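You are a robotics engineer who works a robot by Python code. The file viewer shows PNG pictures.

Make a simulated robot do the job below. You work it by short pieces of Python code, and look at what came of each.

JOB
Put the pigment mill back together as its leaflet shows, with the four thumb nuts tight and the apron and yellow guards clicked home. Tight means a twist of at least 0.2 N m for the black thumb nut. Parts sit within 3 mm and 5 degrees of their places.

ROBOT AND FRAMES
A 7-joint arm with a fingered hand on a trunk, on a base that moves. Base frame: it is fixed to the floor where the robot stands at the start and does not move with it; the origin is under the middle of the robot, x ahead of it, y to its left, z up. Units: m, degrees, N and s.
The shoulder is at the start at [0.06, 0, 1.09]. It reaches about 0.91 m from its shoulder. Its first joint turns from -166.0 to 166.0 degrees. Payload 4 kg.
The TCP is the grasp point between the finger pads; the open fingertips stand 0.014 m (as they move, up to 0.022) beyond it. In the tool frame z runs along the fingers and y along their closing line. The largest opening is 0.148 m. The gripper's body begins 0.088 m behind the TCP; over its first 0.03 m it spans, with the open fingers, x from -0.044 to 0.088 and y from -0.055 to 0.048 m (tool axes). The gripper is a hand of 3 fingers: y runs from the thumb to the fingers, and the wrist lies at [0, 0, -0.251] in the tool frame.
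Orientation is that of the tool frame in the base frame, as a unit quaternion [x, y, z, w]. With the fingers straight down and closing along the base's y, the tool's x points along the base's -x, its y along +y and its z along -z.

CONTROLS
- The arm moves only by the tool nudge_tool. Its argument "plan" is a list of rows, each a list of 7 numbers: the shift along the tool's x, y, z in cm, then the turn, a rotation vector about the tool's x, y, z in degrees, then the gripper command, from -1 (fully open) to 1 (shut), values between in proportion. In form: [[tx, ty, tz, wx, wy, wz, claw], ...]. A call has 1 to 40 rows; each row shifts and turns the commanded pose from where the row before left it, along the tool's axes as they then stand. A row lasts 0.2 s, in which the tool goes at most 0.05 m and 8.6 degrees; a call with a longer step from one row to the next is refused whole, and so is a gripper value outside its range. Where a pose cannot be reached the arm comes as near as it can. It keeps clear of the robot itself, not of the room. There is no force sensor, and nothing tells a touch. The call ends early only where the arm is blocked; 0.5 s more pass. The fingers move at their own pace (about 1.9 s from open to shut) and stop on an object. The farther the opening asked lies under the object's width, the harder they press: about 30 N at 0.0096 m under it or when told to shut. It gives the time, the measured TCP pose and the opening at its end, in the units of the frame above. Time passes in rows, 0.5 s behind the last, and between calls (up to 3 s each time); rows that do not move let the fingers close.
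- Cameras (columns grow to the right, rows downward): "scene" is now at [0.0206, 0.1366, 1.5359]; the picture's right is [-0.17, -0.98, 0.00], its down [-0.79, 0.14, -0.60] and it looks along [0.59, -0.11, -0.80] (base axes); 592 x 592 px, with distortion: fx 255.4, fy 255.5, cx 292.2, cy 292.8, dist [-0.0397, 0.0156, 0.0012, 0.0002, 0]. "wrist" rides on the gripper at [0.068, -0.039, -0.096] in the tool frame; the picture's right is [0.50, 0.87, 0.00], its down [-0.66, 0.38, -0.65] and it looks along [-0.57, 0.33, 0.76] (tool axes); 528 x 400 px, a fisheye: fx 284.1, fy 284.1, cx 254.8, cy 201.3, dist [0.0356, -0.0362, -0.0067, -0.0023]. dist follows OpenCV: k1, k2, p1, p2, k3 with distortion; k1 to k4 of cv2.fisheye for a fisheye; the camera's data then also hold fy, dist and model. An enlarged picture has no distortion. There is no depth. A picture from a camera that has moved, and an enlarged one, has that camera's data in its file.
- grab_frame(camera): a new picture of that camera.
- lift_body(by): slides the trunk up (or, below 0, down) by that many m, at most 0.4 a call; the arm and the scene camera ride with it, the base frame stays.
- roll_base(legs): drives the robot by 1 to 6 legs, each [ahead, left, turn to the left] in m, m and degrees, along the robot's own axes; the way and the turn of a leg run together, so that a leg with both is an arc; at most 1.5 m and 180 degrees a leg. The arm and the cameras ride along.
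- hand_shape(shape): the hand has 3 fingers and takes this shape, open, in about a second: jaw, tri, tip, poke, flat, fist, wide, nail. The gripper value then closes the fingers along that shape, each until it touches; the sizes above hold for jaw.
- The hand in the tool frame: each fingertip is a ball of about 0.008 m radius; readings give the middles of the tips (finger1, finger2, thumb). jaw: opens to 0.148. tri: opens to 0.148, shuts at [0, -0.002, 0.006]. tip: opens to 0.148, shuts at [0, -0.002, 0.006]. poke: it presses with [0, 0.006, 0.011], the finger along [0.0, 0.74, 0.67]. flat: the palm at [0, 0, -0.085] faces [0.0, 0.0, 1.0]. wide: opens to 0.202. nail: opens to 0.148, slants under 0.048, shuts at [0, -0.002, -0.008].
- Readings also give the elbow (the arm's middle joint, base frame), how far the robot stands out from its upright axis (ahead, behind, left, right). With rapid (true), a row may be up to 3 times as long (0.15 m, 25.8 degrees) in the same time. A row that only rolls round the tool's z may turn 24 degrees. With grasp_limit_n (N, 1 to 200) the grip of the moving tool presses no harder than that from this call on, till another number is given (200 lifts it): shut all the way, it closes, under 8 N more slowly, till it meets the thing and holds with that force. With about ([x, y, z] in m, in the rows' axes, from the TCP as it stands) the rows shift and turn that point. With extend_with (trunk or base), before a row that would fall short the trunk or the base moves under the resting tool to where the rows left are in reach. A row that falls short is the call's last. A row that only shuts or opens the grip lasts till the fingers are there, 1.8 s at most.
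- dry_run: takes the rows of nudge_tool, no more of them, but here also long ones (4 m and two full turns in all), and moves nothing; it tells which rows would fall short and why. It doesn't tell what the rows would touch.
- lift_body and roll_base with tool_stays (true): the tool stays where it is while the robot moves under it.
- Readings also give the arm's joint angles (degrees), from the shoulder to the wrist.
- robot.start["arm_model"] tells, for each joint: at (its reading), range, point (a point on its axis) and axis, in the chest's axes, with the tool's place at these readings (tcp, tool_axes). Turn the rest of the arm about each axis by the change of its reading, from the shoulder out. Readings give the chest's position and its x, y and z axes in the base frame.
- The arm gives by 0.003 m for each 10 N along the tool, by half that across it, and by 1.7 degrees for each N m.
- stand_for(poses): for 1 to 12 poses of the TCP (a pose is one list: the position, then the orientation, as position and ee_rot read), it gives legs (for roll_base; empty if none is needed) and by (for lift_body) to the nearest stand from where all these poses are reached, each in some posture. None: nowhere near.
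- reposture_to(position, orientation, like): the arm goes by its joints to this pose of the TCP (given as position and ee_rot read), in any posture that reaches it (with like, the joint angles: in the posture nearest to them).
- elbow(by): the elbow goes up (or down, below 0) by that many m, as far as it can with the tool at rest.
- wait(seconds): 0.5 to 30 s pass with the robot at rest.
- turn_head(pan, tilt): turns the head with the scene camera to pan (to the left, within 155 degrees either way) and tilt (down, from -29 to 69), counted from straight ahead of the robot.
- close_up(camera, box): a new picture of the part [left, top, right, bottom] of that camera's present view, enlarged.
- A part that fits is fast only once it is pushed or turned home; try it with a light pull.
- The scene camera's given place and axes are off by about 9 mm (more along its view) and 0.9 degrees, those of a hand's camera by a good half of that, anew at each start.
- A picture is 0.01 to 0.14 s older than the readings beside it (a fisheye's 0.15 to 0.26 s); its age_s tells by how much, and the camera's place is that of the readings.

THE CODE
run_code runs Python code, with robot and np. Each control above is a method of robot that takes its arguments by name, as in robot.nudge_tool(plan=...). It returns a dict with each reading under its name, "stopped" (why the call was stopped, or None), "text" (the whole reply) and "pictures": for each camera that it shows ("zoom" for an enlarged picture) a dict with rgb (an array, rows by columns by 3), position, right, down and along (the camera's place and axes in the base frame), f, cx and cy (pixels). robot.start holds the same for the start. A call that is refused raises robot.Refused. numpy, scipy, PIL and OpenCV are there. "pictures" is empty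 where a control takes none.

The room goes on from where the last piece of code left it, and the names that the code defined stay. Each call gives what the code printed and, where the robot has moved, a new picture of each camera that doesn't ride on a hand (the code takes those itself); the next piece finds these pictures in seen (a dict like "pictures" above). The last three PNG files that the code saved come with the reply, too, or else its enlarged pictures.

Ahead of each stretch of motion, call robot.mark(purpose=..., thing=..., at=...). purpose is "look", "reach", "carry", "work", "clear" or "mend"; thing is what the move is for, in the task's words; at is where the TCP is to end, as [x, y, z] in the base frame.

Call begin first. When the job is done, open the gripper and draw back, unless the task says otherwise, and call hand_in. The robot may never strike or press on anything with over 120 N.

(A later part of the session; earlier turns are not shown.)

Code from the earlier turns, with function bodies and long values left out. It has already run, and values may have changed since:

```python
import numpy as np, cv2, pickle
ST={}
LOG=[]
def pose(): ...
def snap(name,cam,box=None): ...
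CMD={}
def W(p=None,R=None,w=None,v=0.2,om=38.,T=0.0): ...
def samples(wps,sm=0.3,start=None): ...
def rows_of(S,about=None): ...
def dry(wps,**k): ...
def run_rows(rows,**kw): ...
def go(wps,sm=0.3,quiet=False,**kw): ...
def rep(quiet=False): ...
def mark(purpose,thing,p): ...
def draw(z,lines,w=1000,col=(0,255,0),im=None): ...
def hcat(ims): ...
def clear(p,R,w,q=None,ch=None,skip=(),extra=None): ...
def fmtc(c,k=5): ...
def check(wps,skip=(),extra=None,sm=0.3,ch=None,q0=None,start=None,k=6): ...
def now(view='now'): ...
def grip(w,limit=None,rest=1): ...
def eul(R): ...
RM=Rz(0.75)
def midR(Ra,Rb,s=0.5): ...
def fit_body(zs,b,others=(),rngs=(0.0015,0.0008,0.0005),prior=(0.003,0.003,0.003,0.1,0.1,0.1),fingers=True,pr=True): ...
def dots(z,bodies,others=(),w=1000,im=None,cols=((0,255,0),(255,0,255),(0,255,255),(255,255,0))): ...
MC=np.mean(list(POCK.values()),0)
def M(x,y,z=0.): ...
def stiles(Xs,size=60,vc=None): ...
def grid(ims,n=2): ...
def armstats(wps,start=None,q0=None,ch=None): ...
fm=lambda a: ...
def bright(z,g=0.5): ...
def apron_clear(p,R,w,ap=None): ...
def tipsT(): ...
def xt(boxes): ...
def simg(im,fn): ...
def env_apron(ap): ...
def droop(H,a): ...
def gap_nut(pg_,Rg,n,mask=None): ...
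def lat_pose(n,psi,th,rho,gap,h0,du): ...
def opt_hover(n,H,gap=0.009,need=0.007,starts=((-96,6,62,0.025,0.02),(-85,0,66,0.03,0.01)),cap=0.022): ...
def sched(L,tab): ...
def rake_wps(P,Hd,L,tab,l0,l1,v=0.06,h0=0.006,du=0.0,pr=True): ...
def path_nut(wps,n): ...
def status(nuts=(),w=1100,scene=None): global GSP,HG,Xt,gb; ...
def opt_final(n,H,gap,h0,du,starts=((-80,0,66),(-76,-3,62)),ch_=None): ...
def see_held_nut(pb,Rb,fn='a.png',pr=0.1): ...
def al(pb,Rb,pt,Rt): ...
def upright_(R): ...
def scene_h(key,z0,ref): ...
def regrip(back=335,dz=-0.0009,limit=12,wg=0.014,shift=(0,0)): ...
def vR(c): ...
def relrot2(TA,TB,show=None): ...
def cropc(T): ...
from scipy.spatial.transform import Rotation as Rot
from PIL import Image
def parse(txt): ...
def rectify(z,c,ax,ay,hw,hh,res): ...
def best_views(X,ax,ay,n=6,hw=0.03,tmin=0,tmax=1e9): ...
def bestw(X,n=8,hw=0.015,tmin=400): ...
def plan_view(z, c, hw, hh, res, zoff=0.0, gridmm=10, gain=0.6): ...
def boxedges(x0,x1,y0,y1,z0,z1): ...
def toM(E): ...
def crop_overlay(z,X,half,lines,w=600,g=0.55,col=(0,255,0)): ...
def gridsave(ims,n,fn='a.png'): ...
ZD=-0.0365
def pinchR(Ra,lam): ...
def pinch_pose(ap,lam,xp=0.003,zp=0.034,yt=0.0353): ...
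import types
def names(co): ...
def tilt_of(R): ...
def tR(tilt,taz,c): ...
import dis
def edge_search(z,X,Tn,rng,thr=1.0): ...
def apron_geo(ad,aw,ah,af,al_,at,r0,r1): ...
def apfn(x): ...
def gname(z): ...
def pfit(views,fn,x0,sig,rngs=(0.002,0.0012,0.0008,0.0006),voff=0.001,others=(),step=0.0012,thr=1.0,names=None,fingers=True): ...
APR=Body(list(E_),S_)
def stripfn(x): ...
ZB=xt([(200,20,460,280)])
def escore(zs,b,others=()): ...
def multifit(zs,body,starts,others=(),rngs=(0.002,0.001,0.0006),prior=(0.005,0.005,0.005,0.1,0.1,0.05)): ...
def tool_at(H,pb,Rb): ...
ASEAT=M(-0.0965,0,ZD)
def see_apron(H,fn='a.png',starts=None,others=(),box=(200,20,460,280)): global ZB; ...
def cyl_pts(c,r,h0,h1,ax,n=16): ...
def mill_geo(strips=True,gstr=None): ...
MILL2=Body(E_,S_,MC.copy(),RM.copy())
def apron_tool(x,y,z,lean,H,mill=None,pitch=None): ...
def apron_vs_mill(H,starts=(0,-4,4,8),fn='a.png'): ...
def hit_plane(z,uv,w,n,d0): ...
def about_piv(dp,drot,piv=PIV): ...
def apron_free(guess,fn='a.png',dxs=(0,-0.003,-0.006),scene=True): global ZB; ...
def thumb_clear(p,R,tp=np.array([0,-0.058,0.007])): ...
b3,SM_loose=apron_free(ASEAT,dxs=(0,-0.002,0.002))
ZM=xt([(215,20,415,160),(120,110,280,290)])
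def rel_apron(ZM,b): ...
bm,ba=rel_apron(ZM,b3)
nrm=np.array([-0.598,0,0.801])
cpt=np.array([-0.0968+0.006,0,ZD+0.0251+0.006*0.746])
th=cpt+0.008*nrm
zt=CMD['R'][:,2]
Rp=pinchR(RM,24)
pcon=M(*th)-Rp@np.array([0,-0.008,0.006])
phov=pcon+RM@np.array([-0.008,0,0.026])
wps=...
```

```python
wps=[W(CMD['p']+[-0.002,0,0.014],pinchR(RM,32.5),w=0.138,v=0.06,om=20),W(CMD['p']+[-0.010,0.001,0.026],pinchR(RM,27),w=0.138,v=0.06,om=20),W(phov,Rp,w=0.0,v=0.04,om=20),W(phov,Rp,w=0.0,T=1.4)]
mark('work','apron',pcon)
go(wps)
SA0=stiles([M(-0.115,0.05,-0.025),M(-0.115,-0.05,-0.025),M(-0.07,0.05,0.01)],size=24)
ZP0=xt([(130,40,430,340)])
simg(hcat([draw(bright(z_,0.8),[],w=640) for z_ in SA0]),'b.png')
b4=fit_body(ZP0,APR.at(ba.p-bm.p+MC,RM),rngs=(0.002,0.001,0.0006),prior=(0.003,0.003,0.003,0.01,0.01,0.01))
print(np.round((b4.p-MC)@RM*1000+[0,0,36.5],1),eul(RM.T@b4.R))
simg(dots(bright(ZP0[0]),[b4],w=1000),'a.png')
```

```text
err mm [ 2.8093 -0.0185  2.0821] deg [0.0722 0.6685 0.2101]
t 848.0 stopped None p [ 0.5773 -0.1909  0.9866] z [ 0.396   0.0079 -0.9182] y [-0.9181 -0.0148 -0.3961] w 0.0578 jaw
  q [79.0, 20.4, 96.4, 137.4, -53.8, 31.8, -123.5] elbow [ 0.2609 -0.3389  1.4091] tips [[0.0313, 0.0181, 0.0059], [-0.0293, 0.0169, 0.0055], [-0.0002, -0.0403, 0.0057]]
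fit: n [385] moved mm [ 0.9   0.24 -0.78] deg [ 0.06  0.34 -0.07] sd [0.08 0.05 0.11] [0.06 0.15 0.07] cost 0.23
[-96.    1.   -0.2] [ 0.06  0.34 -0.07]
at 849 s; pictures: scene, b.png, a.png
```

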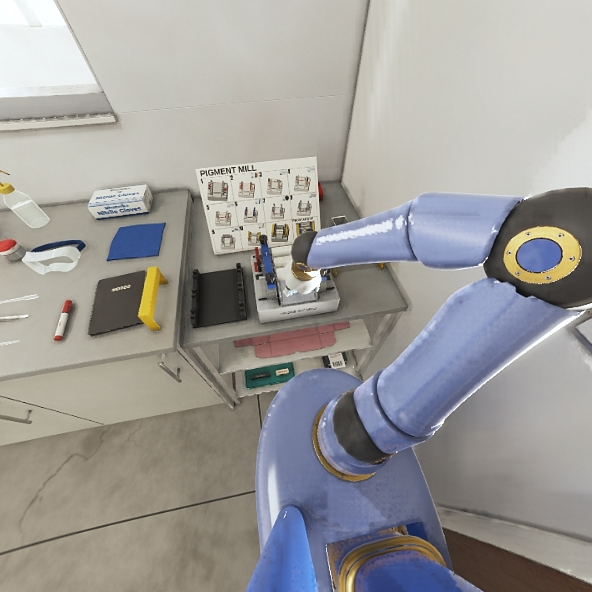

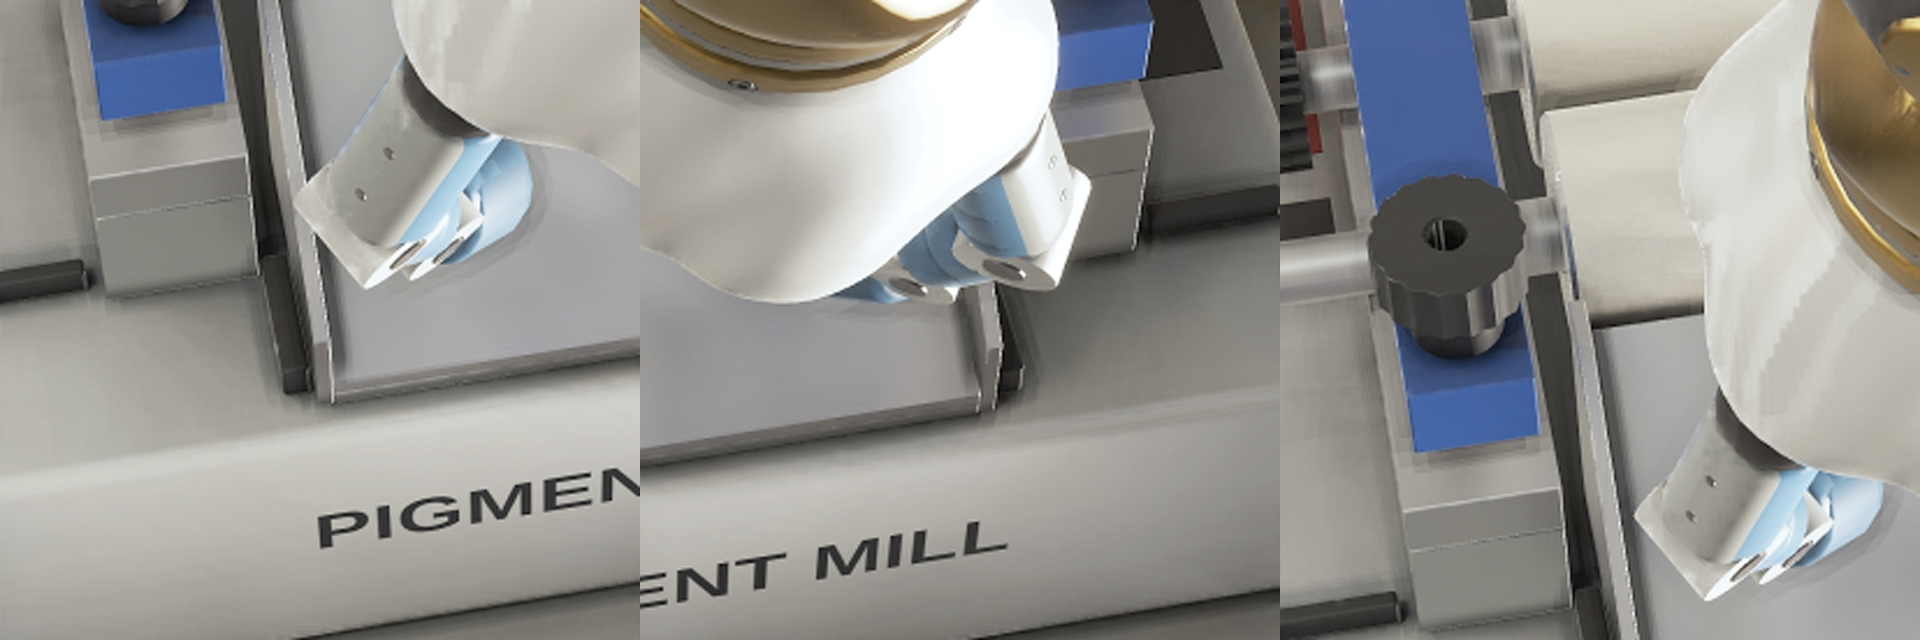

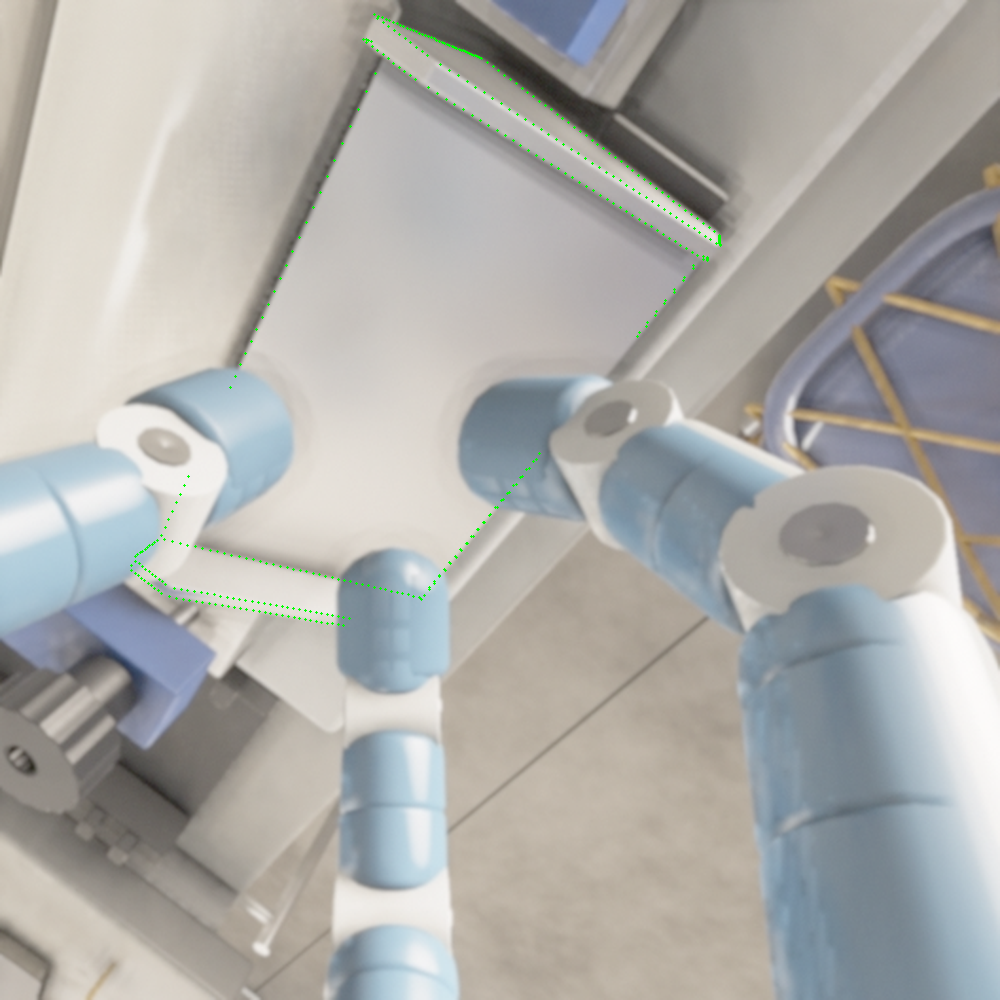

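```python
z_=snap('now','wrist'); print(z_['st']['t'],z_['st']['width'],z_['st']['fingertips'],ST['t'],ST['width'])
print(LOG[-1][0])
p_,R_=now(); print((p_-CMD['p'])*1000)
Image.fromarray(z_['rgb']).resize((1056,800)).save('a.png')
```

```text
848.0 0.0578 [[0.0313, 0.0181, 0.0059], [-0.0293, 0.0169, 0.0055], [-0.0002, -0.0403, 0.0057]] 848.0 0.0578
[[0.00024361363805063818, -0.1429951218879172, -0.24061244701293355, -1.2572182196409756, -0.03862668916024496, -0.007288720330553518, -0.8648648648648658], [-0.0024082789291075043, -0.36045345350011404, -0.6695576439769727, -3.406320102893474, -0.10039869750476883, -0.019139390408802293, -0.8648648648648658], [-0.039874790512716765, -0.17709126869741884, -0.8737042529127697, -3.750601864704207, -0.05388093947073347, -0.01124381629588309, -0.8648648648648658], [-0.029179886075764622, 0.2088661660719848, -0.7727364624305842, -3.2099387581480463, -0.002013689303942138, -0.0004768227549416995, -0.6363769174579985], [0.08163574191805642, 0.6349322714524895, -0.2357366713306204, -1.890417248351206, -2.531584289097213e-15, 2.14482087617262e-15, 0.1683710737764792], [0.08148700488224027, 0.5395778457154977, -0.052358869719660736, -1.1270274935250142, 1.94847322242014e-15, 3.146706484672108e-14, 0.8689554419284149], [0.015242173575098193, 0.10110133895646703, -0.007806686135175825, -0.21081034431282444, 1.8516068463106674e-15, 2.371283469094706e-15, 1.0], [0.0, 0.0, 0.0, 0.0, 0.0, 0.0, 1.0], [0.0, 0.0, 0.0, 0.0, 0.0, 0.0, 1.0], [0.0, 0.0, 0.0, 0.0, 0.0, 0.0, 1.0], [0.0, 0.0, 0.0, 0.0, 0.0, 0.0, 1.0], [0.0, 0.0, 0.0, 0.0, 0.0, 0.0, 1.0], [0.0, 0.0, 0.0, 0.0, 0.0, 0.0, 1.0], [0.0, 0.0, 0.0, 0.0, 0.0, 0.0, 1.0]]
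[3.7858 1.0147 1.3529]
at 850 s; pictures: a.png
```

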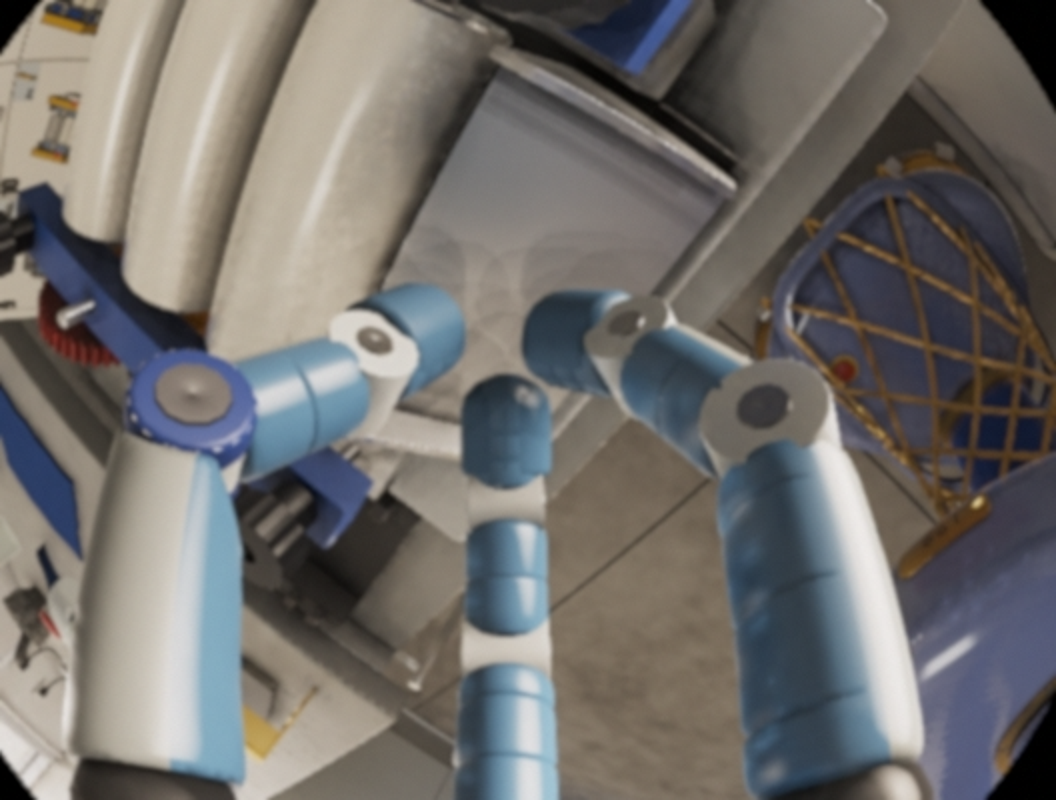

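```python
CMD['p']=CMD['p']+np.array([0.0032,0.0005,0.0017]); CMD['R']=Rot.from_rotvec(np.radians([0.07,0.6,0.2])).as_matrix()@CMD['R']
pd_=RM@np.array([np.sin(np.radians(15)),0,-np.cos(np.radians(15))])
wps=[W(pcon-pd_*0.004,Rp,w=0.0,v=0.05),W(pcon+pd_*0.0105,Rp,w=0.0,v=0.025),W(T=0.3)]
go(wps,grasp_limit_n=20)
SA1=stiles([M(-0.115,0.05,-0.025),M(-0.115,-0.05,-0.025),M(-0.07,0.05,0.01)],size=24)
ZP1=xt([(130,40,430,340)])
snap('now','wrist'); p_,R_=now(); print('err',(p_-CMD['p'])*1000, 'tips in mill',np.round((p_+tipsT()@R_.T-MC)@RM*1000,1))
simg(hcat([draw(bright(z_,0.8),[],w=640) for z_ in SA1]),'b.png')
b5=fit_body(ZP1,b4,rngs=(0.002,0.001,0.0006),prior=(0.003,0.003,0.003,0.01,0.01,0.01))
print(np.round((b5.p-MC)@RM*1000+[0,0,36.5],1),eul(RM.T@b5.R))
simg(dots(bright(ZP1[0]),[b5],w=1000),'a.png')
print([z_['box'] for z_ in SA0],[z_['box'] for z_ in SA1])
```

```text
err mm [-4.9261 -0.051  11.1243] deg [-0.1598 -0.6973 -0.4844]
t 851.6 stopped None p [ 0.5803 -0.1908  0.9595] z [ 0.4178 -0.0007 -0.9085] y [-0.9085 -0.0054 -0.4178] w 0.0 jaw
  q [63.5, 16.8, 78.3, 139.2, -61.6, 23.8, -114.9] elbow [ 0.2774 -0.3104  1.411 ] tips [[0.005, 0.0021, 0.0063], [-0.0054, 0.0025, 0.0062], [0.0003, -0.0072, 0.0051]]
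err [-3.7845  0.6035 10.6888] tips in mill [[-105.7   -4.4   -4.3]
 [-106.     6.    -4.4]
 [ -97.7    0.3    0.6]]
fit: n [315] moved mm [-0.65 -0.74  1.37] deg [-0.06  0.16  0.12] sd [0.09 0.04 0.1 ] [0.05 0.19 0.07] cost 0.21
[-96.6   0.2   1.2] [-0.    0.5   0.05]
[[269, 289, 293, 313], [303, 283, 327, 307], [267, 269, 291, 293]] [[269, 288, 293, 312], [302, 283, 326, 307], [266, 269, 290, 293]]
at 852 s; pictures: scene, b.png, a.png
```

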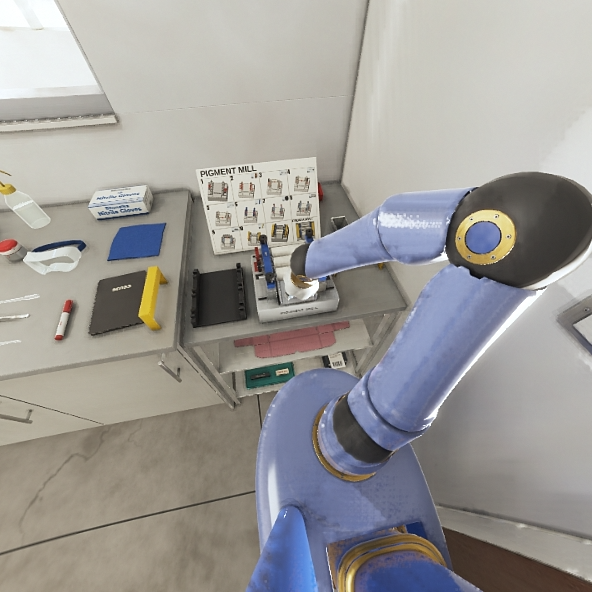

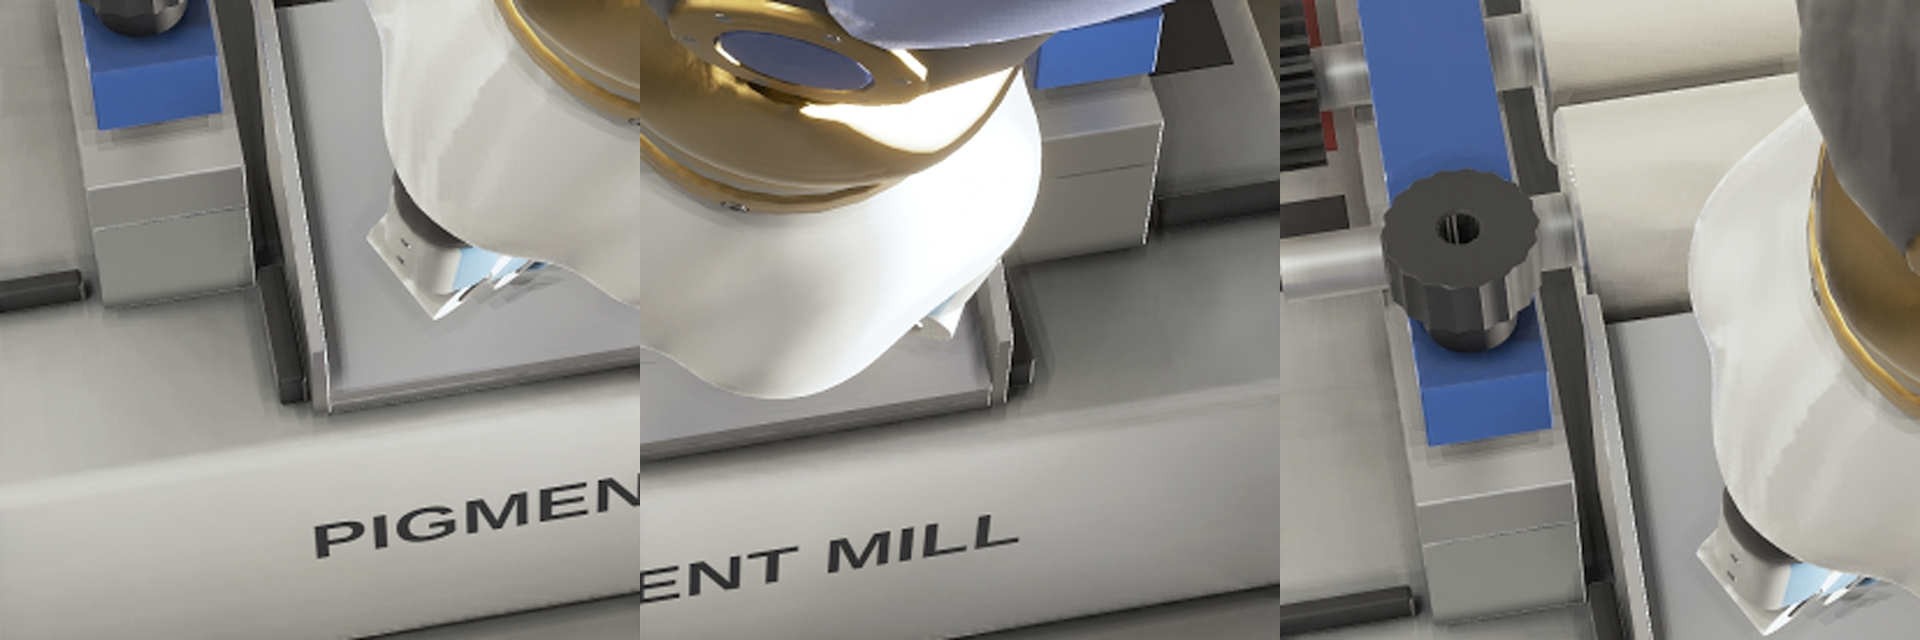

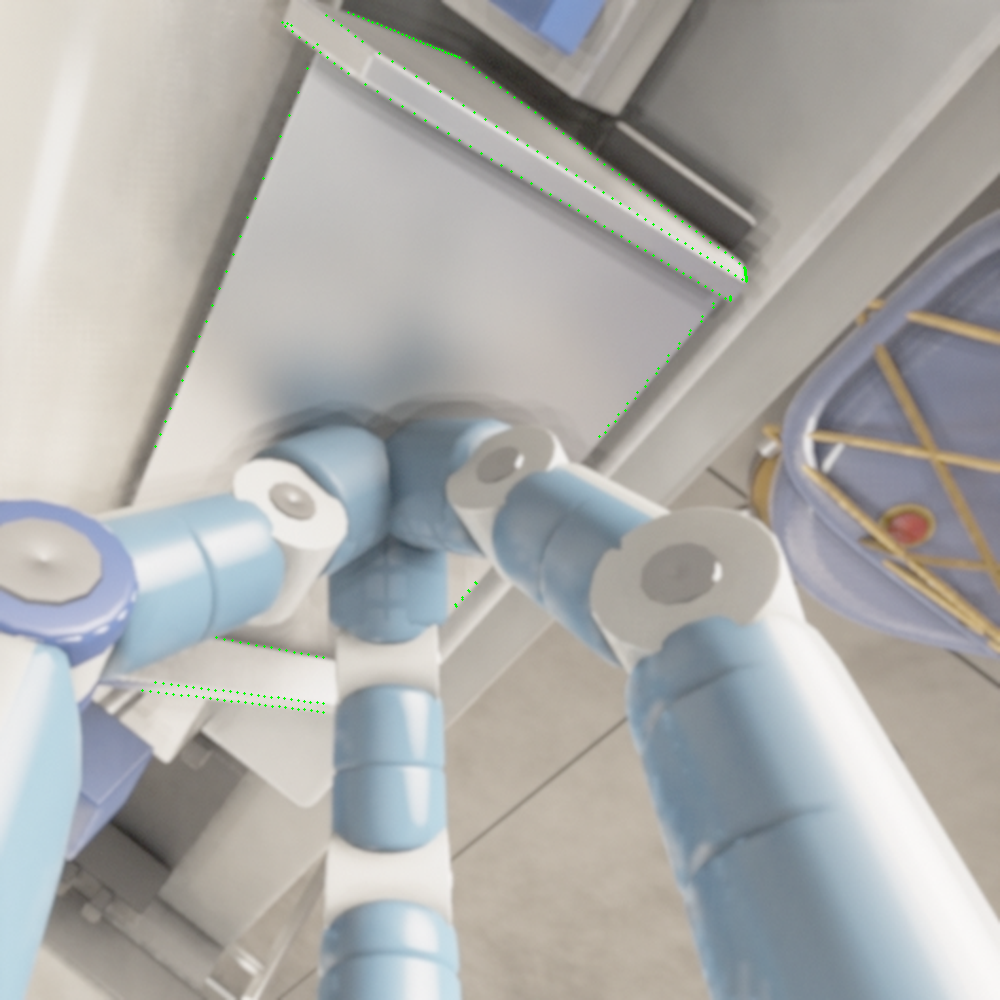

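```python
Rq=pinchR(RM,33)
pq=M(-0.1078,0,-0.0108)-Rq@np.array([0,0.0358,0.006])
wps=[W(pcon-pd_*0.008,Rp,w=0.0,v=0.06),W(phov,Rp,w=0.138,v=0.06),W(phov+[0.004,0,0.0],pinchR(RM,27),w=0.138,T=1.2),W(pq+[-0.008,0,0.006],Rq,w=0.138,v=0.05,om=20),W(pq,Rq,w=0.138,v=0.04),W(T=0.1)]
print(check(wps[2:],skip=('apronH','apronL'),start=None) if False else '')
print(fmtc(clear(pq,Rq,0.138,skip=('apronH','apronL'))),apron_clear(pq,Rq,0.138,(ASEAT,RM)),thumb_clear(pq,Rq,np.array([0,-0.061,0.007])))
go(wps[:3],grasp_limit_n=200)
print(ST['width'])
```

```text
railL 8(f2), railR 8(f1), rol_mid0 14(th), mill 16(f1), capR 17(f1) {'th': np.float64(60.0), 'f1': np.float64(2.4), 'f2': np.float64(2.4), 'cam': np.float64(88.1)} (array([-26.1,   0. ,  41.1]), [np.float64(6.7), np.float64(10.7)])
Traceback (most recent call last):
  File "code505", line 6, in <module>
    go(wps[:3],grasp_limit_n=200)
    ~~^^^^^^^^^^^^^^^^^^^^^^^^^^^
TypeError: 'numpy.ndarray' object is not callable
at 852 s; pictures: none, as the robot has not moved
```

```python
print(type(go), go if not callable(go) else 'ok')
print(type(W),type(run_rows),type(rep),type(samples),type(dry))
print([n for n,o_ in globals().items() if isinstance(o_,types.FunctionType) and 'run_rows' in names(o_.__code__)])
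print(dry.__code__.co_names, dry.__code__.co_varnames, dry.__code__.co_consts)
```

```text
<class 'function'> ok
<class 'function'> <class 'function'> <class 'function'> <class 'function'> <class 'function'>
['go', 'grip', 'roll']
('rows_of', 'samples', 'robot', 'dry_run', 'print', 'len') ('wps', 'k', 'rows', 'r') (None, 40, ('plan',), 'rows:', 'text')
at 852 s; pictures: none, as the robot has not moved
```

```python
def users(nm_):
    return [n for n,o_ in globals().items() if isinstance(o_,types.FunctionType) and o_.__code__.co_filename.startswith('code') and nm_ in names(o_.__code__)]
for nm_ in ['Rq','pq','pd_','th','nrm','cpt','Rp','pcon','phov','zt','pa','Ra','pd','ph','Rh','PIV','ERR','ER','dB','lg','STAND','Rin','pin_','HA','xa','xs','vs','SM','ZM','ZB','ZA','bm','ba','bs','tp','e_','E_','S_','res','b','st_','px','zf','c0','p0','p1','pc','cs','Rt','oth','mine','used','names','sl','wall','b0','b1','b2','b3','b4','b5','r']:
    u_=[x for x in users(nm_) if int(globals()[x].__code__.co_filename[4:])<452]
    if u_: print(nm_,u_)
for n in users('Rq')[:3]:
    dis.dis(globals()[n])
```

```text
E_ ['apw']
res ['LX']
p0 ['about_axis', 'pathN']
at 852 s; pictures: none, as the robot has not moved
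```

```python
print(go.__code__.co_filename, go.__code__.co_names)
def deps(f,seen_=None):
    seen_=seen_ if seen_ is not None else {}
    for n in names(f.__code__):
        if n in globals() and n not in seen_:
            o_=globals()[n]; seen_[n]=type(o_).__name__
            if isinstance(o_,types.FunctionType): deps(o_,seen_)
    return seen_
print(deps(go))
import traceback
try:
    rows_=rows_of(samples(wps[:3]))
    print(len(rows_))
except Exception: traceback.print_exc()
```

```text
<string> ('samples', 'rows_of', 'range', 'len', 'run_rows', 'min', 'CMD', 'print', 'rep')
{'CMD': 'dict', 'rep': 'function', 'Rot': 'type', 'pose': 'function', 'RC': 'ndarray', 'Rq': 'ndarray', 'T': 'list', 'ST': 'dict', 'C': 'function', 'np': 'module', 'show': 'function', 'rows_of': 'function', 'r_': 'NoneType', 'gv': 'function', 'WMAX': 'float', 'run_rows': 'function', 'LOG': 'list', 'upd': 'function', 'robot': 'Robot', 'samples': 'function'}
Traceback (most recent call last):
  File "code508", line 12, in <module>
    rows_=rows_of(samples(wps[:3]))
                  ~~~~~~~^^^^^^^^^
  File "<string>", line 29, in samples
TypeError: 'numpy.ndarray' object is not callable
at 852 s; pictures: none, as the robot has not moved
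```

```python
Rpl=Rq.copy(); ppl=pq.copy()
def gl_loads(co):
    s=set()
    for ins in dis.get_instructions(co):
        if ins.opname in ('LOAD_GLOBAL','LOAD_NAME'): s.add(ins.argval)
    for c in co.co_consts:
        if isinstance(c,types.CodeType): s|=gl_loads(c)
    return s
use={}
for n,o_ in list(globals().items()):
    if isinstance(o_,types.FunctionType) and (o_.__code__.co_filename=='<string>' or (o_.__code__.co_filename.startswith('code') and int(o_.__code__.co_filename[4:])<452)):
        for g_ in gl_loads(o_.__code__):
            if g_ in globals() and not callable(globals()[g_]) and not isinstance(globals()[g_],types.ModuleType): use.setdefault(g_,[]).append(n)
print({k:v[:3] for k,v in use.items()})
dis.dis(pose)
```

```text
{'robot': ['zoom', 'snap', 'dry'], 'RC': ['B', 'C', 'pose'], 'ST': ['upd', 'pose', 'show'], 'Rq': ['pose', 'samples', 'toolpose'], 'SN': ['snap', 'vtiles', 'tile_vs_full'], 'WMAX': ['gv'], 'CMD': ['sync', 'samples', 'go'], 'LOG': ['run_rows'], 'arm': ['ik', 'clear', 'SH'], 'TH': ['legs_to'], 'CAL': ['campose', 'BA'], 'VCOR': ['campose', 'BA', 'toolpose'], 'LO': ['LX'], 'res': ['LX'], 'ey': ['LX'], 'OBS': ['obs_px', 'tripoint', 'BA'], 'LOOSE': ['BA'], 'MR': ['BA', 'toolpose', 'now'], 'MO': ['BA', 'toolpose', 'now'], 'TOOLOBS': ['BA'], 'PT': ['BA', 'locate'], 'FING': ['finger_pts'], 'FR': ['hand_spheres'], 'ENV': ['clear', 'env_roller', 'best_rake'], 'H_': ['blocklines'], 'ZT': ['blocklines', 'bgrasp', 'pgrasp'], 'L_': ['blocklines', 'bgrasp'], 'RM': ['pocklines', 'pcorner', 'M'], 'POCK': ['pocklines', 'pcorner', 'seated'], 'TOFF': ['trust_cmd'], 'NV': ['views', 'wtiles', 'stiles'], 'UP': ['depth', 'search', 'seated'], 'BLK': ['search', 'searchP', 'see_block'], 'MC': ['M', 'studbody'], 'MILL': ['measure_block', 'measure_roller', 'fit_roller_scene'],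 'PLACED': ['measure_block', 'measure_roller', 'fit_roller_scene'], 'BLOCK': ['measure_block', 'see_block'], 'RLEN': ['roller_parts', 'env_roller'], 'RB': ['roller_parts', 'env_roller'], 'rs': ['contacts'], 'zs_': ['contacts'], 'G': ['tilt_grasp'], 'gx': ['tilt_grasp'], 'gy': ['tilt_grasp'], 'gz': ['tilt_grasp'], 'Rb': ['tilt_grasp'], 'SEAT': ['measure_roller', 'fit_roller_scene'], 'VS': ['measure_roller', 'fit_roller_scene', 'fit_free'], 'ROL': ['measure_roller', 'RB_', 'fit_roller_scene'], 'SEATED': ['measure_roller', 'RB_', 'fit_roller_scene'], 'p0': ['about_axis', 'pathN'], 'cS': ['about_axis'], 'R0': ['about_axis'], 'CH': ['caplines', 'capview', 'capbody2'], 'CAPSEAT': ['caprep', 'measure_cap', 'MB'], 'CL': ['capbody2'], 'CW': ['capbody2'], 'PH': ['capbody2'], 'CAP': ['measure_cap', 'MB', 'reg_local'], 'CAPSON': ['measure_cap', 'MB'], 'NR': ['nutbody', 'blade_pose', 'hook_pose'], 'NHOLE': ['nutbody'], 'NS': ['nutbody', 'hook_pose', 'gap_nut'], 'NH': ['nutbody', 'gap_nut'], 'NK': ['nutbody', 'hook_pose', 'gap_nut'], 'pg': ['pathN'], 'NUT': ['pathN'], 'STUD': ['studb', 'measure_nut', 'scene_h'], 'CAPPOSE': ['reg_local', 'cap_pitched'], 'VSL': ['measure_nut', 'scene_h'], 'L2': ['O2'], 'L1': ['O1'], 'GW': ['guardbody', 'blade_pose', 'pointer_H'], 'GH': ['guardbody', 'guard_H', 'pointer_H'], 'GS': ['guardbody', 'hook_pose', 'flat_pose'], 'GT': ['guardbody', 'blade_pose', 'hook_pose'], 'GL': ['guardbody', 'blade_pose', 'hook_pose'], 'GPTS': ['guard_spheres'], 'QL': ['evalpose'], 'SK': ['best_rake', 'scan'], 'BL': ['blade0', 'status', 'opt_final'], 'TM': ['sight'], 'TURN': ['turn'], 'k1': ['turn'], 'LA': ['OA'], 'AR1': ['apronbody', 'sd_apron', 'rim_grasp'], 'AF': ['apronbody', 'sd_apron'], 'AW': ['apronbody', 'sd_apron', 'rim_grasp'], 'AL': ['apronbody', 'sd_apron'], 'AH':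 ['apronbody', 'sd_apron'], 'AD': ['apronbody', 'sd_apron', 'push_pose'], 'AT': ['apronbody', 'sd_apron', 'rim_grasp'], 'AR0': ['apronbody', 'sd_apron', 'rim_grasp'], 'AP': ['apron_clear', 'apw'], 'SL': ['rim_grasp'], 'an': ['rim_grasp'], 'GP2': ['fastclear'], 'GS_': ['gap_ap', 'gap_nut', 'status'], 'SHD': ['hand_ap', 'apw', 'best_att'], 'HG': ['GW_', 'dwr', 'see_guard'], 'GUARD': ['see_guard', 'gnow'], 'OFF': ['GO_', 'path_ap', 'path_nut'], 'E_': ['apw'], 'gb': ['see_nut', 'status'], 'TIP': ['tip_pose', 'status'], 'ch': ['best_att', 'nut_opts', 'opt_hover'], 'NEAR2': ['best_att', 'rake_wps', 'status'], 'Xt': ['status'], 'NOFF': ['scene_h']}
 16           RESUME                   0

 17           LOAD_GLOBAL              1 (C + NULL)
              LOAD_GLOBAL              2 (ST)
              LOAD_CONST               1 ('position')
              BINARY_SUBSCR
              CALL                     1
              LOAD_GLOBAL              4 (RC)
              LOAD_ATTR                6 (T)
              LOAD_GLOBAL              9 (Rq + NULL)
              LOAD_GLOBAL              2 (ST)
              LOAD_CONST               2 ('ee_rot')
              BINARY_SUBSCR
              CALL                     1
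              BINARY_OP                4 (@)
              BUILD_TUPLE              2
              RETURN_VALUE
at 852 s; pictures: none, as the robot has not moved
```

```python
def Rq(q): return Rot.from_quat(q).as_matrix()
KEEP={n:o_ for n,o_ in globals().items() if isinstance(o_,types.FunctionType)}
KEEP.update({n:globals()[n] for n in ['RC','arm','TH','CAL','VCOR','MR','MO','FING','FR','ENV','ZT','RM','MC','TOFF','NV','UP','GW','GH','GS','GT','GL','GUARD','MILL2','APR']})
def keepcheck():
    bad=[n for n,o_ in KEEP.items() if globals().get(n) is not o_ and not (callable(o_) and callable(globals().get(n))) and n not in ('f','o_','o')]
    if bad: print('OVERWRITTEN',bad)
print(pose()[0], CMD['p'])
wps=[W(pcon-pd_*0.008,Rp,w=0.0,v=0.06),W(phov,Rp,w=0.138,v=0.06),W(phov+[0.004,0,0.0],pinchR(RM,27),w=0.138,T=1.0),W(ppl+[-0.012,0,0.010],pinchR(RM,31.5),w=0.141,v=0.04,om=20),W(ppl,Rpl,w=0.141,v=0.04),W(T=0.1)]
go(wps[:3],grasp_limit_n=200)
keepcheck()
```

```text
[ 0.5803 -0.1908  0.9595] [ 0.5852 -0.1908  0.9484]
err mm [-0.347   0.116  -0.0179] deg [-0.1609  0.049  -0.4362]
t 854.1 stopped None p [ 0.5782 -0.1908  0.9845] z [ 0.4532 -0.     -0.8914] y [-0.8914 -0.0062 -0.4532] w 0.1356 jaw
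  q [84.6, 14.1, 99.8, 140.3, -54.5, 24.0, -121.1] elbow [ 0.2399 -0.3064  1.4189] tips [[0.067, 0.0376, 0.0064], [-0.0671, 0.0396, 0.0059], [0.0005, -0.0778, 0.0061]]
at 854 s; pictures: scene
```

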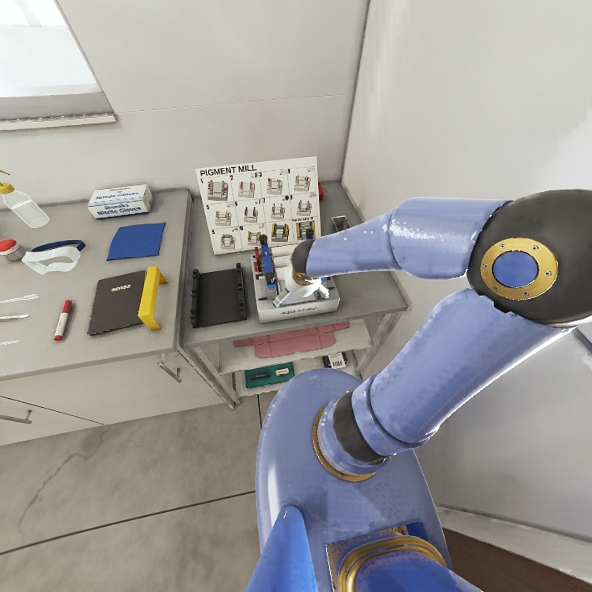

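```python
mark('work','apron',ppl)
go(wps[3:],quiet=True)
SB0=stiles([M(-0.115,0.05,-0.025),M(-0.07,0.05,0.01)],size=24)
ZB=xt([(200,20,460,280)]); b6=fit_body(ZB,APR.at(ASEAT+[0,0,0.001],RM),rngs=(0.002,0.001,0.0006),prior=(0.003,0.003,0.003,0.01,0.01,0.01))
snap('now','wrist'); p_,R_=now(); pA=p_.copy()
print('tips in apron',np.round((p_+tipsT()@R_.T-b6.p)@b6.R*1000,1).tolist())
Z0=ZB[0]
grip(0.109,9,rest=1)
go([W(CMD['p']+[-0.0005,0,0.002],v=0.01),W(T=0.2)],quiet=True)
SB1=stiles([M(-0.115,0.05,-0.025),M(-0.07,0.05,0.01)],size=24)
ZB=xt([(200,20,460,280)])
snap('now','wrist'); p_,R_=now(); print('hand moved',(p_-pA)*1000, tipsT())
simg(grid([draw(bright(z_,0.8),[],w=640) for z_ in [SB0[0],SB0[1],Z0,SB1[0],SB1[1],ZB[0]]],3),'a.png')
```

```text
err mm [-1.2152  0.0338  0.1633] deg [ 0.1844  0.1069 -0.2611]
fit: n [278] moved mm [-0.38 -0.39 -0.14] deg [0.16 1.38 0.17] sd [0.08 0.07 0.19] [0.07 0.21 0.07] cost 0.37
tips in apron [[-13.8, -67.1, 23.8], [-12.8, 69.2, 23.2], [82.9, -0.1, 88.7]]
t 861.1 width 0.1214 r [0.0688 0.0697 0.0624] z [0.0057 0.0051 0.0076] None
err mm [-0.3831 -0.3399  0.2633] deg [ 0.1143  0.1916 -0.2816]
hand moved [-1.5029 -0.1288  3.0845] [[ 0.0605  0.0309  0.0069]
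 [-0.06    0.0314  0.0065]
 [-0.0007 -0.0624  0.0076]]
at 863 s; pictures: scene, a.png
```

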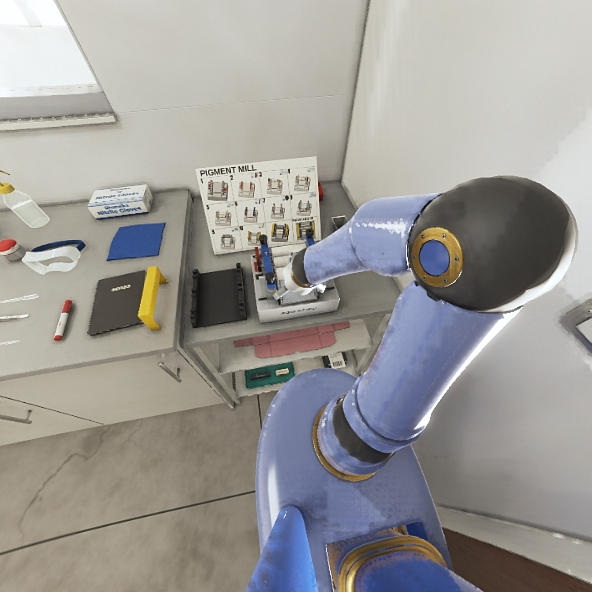

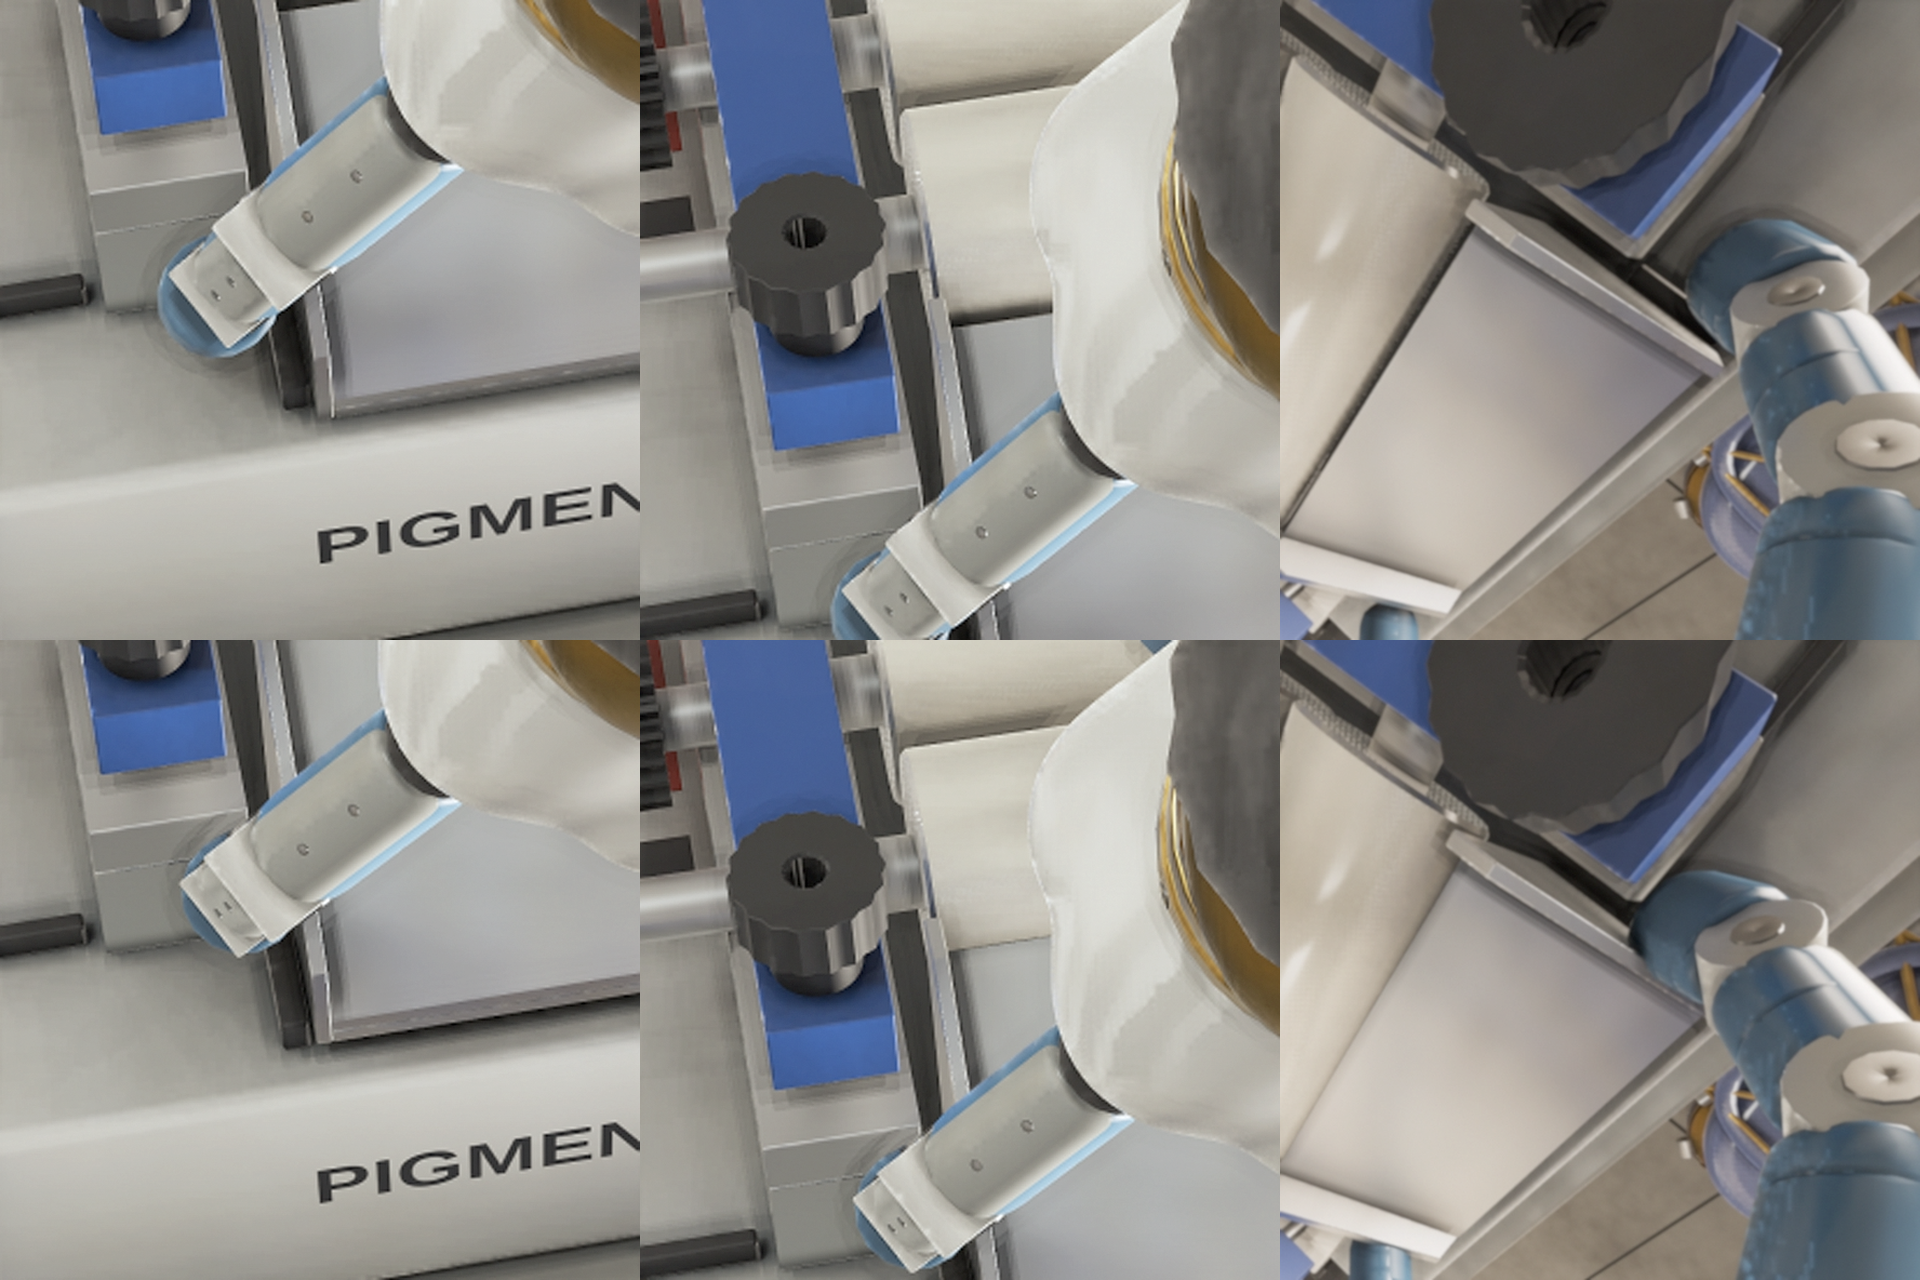

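```python
Z1=ZB[0]
st_=[(ASEAT+RM@np.array([dx_,0,dz_]),RM@Rot.from_euler('y',a_,degrees=True).as_matrix()) for dx_ in (0,-0.002) for dz_ in (0.003,0.005) for a_ in (2,5)]
b7=multifit([Z1],APR,st_,prior=(0.004,0.002,0.003,0.02,0.05,0.02))
print('t863',np.round((b7.p-MC)@RM*1000+[0,0,36.5],1),eul(RM.T@b7.R))
ZB=xt([(200,20,460,280)]); snap('now','wrist'); p_,R_=now()
b8=multifit(ZB,APR,[(b7.p,b7.R),(b7.p,b7.R@Rot.from_euler('y',2,degrees=True).as_matrix())],prior=(0.004,0.002,0.003,0.02,0.05,0.02))
print('now',np.round((b8.p-MC)@RM*1000+[0,0,36.5],1),eul(RM.T@b8.R))
print('tips in apron',np.round((p_+tipsT()@R_.T-b8.p)@b8.R*1000,1).tolist(),'mill',np.round((p_+tipsT()@R_.T-MC)@RM*1000,1).tolist(),tilt_of(R_))
simg(hcat([dots(bright(Z1),[b7],w=900),dots(bright(ZB[0]),[b8],w=900)]),'a.png')
```

```text
scores [0.79 0.79 0.79 0.79 0.66 0.66]
t863 [-95.9   0.1   4.4] [-0.1   3.69 -0.09]
scores [0.79 0.79]
now [-95.9   0.2   4.5] [-0.1   3.71 -0.1 ]
tips in apron [[-10.1, -60.4, 25.7], [-10.4, 60.1, 26.0], [65.3, 0.5, 81.0]] mill [[-104.4, -60.1, -5.6], [-104.5, 60.4, -5.5], [-25.5, 0.7, 44.6]] (np.float64(32.95043761210027), np.float64(0.5384872299229234))
at 866 s; pictures: a.png
```

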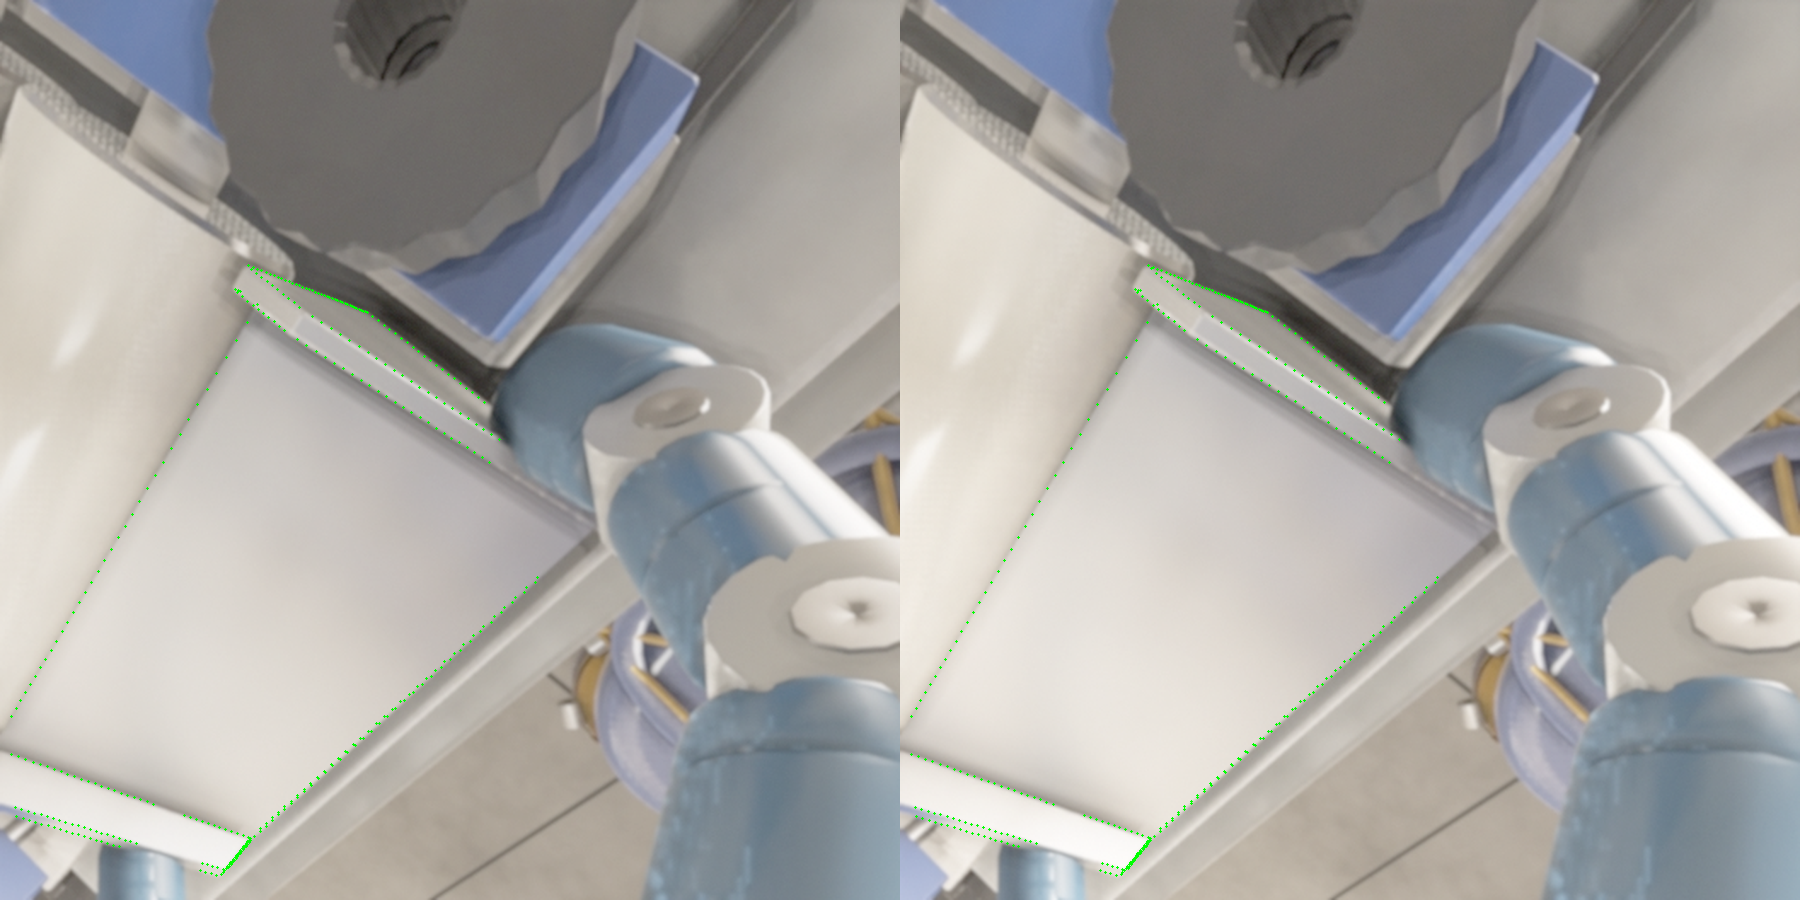

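```python
PIV2=np.array([0.0003,0.0312,0.0065])
mark('mend','apron',CMD['p']+[0,0,0.011])
pa,Ra=about_piv((-1.3,0,11.5),(0,-3.2,0),PIV2)
go([W(pa,Ra,v=0.03,om=15),W(T=0.1)],quiet=True)
Z2=xt([(200,20,460,280)])[0]
Z3=xt([(200,20,460,280)])[0]
snap('now','wrist'); p_,R_=now()
piv=p_+R_@PIV2
def hang_starts(piv,angs,pv=np.array([-0.0102,0,0.0258])):
    out=[]
    for a_ in angs:
        Rr=RM@Rot.from_euler('y',a_,degrees=True).as_matrix(); out.append((piv-Rr@pv,Rr))
    return out
for z_ in (Z2,Z3):
    b8=multifit([z_],APR,hang_starts(piv,(0,3,6,10,14)),prior=(0.004,0.002,0.003,0.02,0.05,0.02))
    print(np.round((b8.p-MC)@RM*1000+[0,0,36.5],1),eul(RM.T@b8.R))
print('tips in apron',np.round((p_+tipsT()@R_.T-b8.p)@b8.R*1000,1).tolist(),'mill',np.round((p_+tipsT()@R_.T-MC)@RM*1000,1).tolist(),tilt_of(R_))
simg(dots(bright(Z3),[b8],w=900),'a.png')
```

```text
err mm [-0.7366 -0.2178  0.1353] deg [-0.0915  0.1885 -0.1631]
scores [0.84 0.84 0.67 0.63 0.62]
[-97.1   0.4  15.7] [-0.2   2.8  -0.27]
scores [0.84 0.84 0.69 0.64 0.62]
[-97.2   0.3  15.8] [-0.21  3.   -0.26]
tips in apron [[-10.6, -60.1, 26.1], [-11.4, 60.3, 27.0], [61.6, 0.9, 83.4]] mill [[-106.7, -59.6, 6.1], [-106.9, 60.8, 6.6], [-31.3, 1.2, 59.4]] (np.float64(36.067097368848714), np.float64(0.20486947642460995))
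at 868 s; pictures: scene, a.png
```

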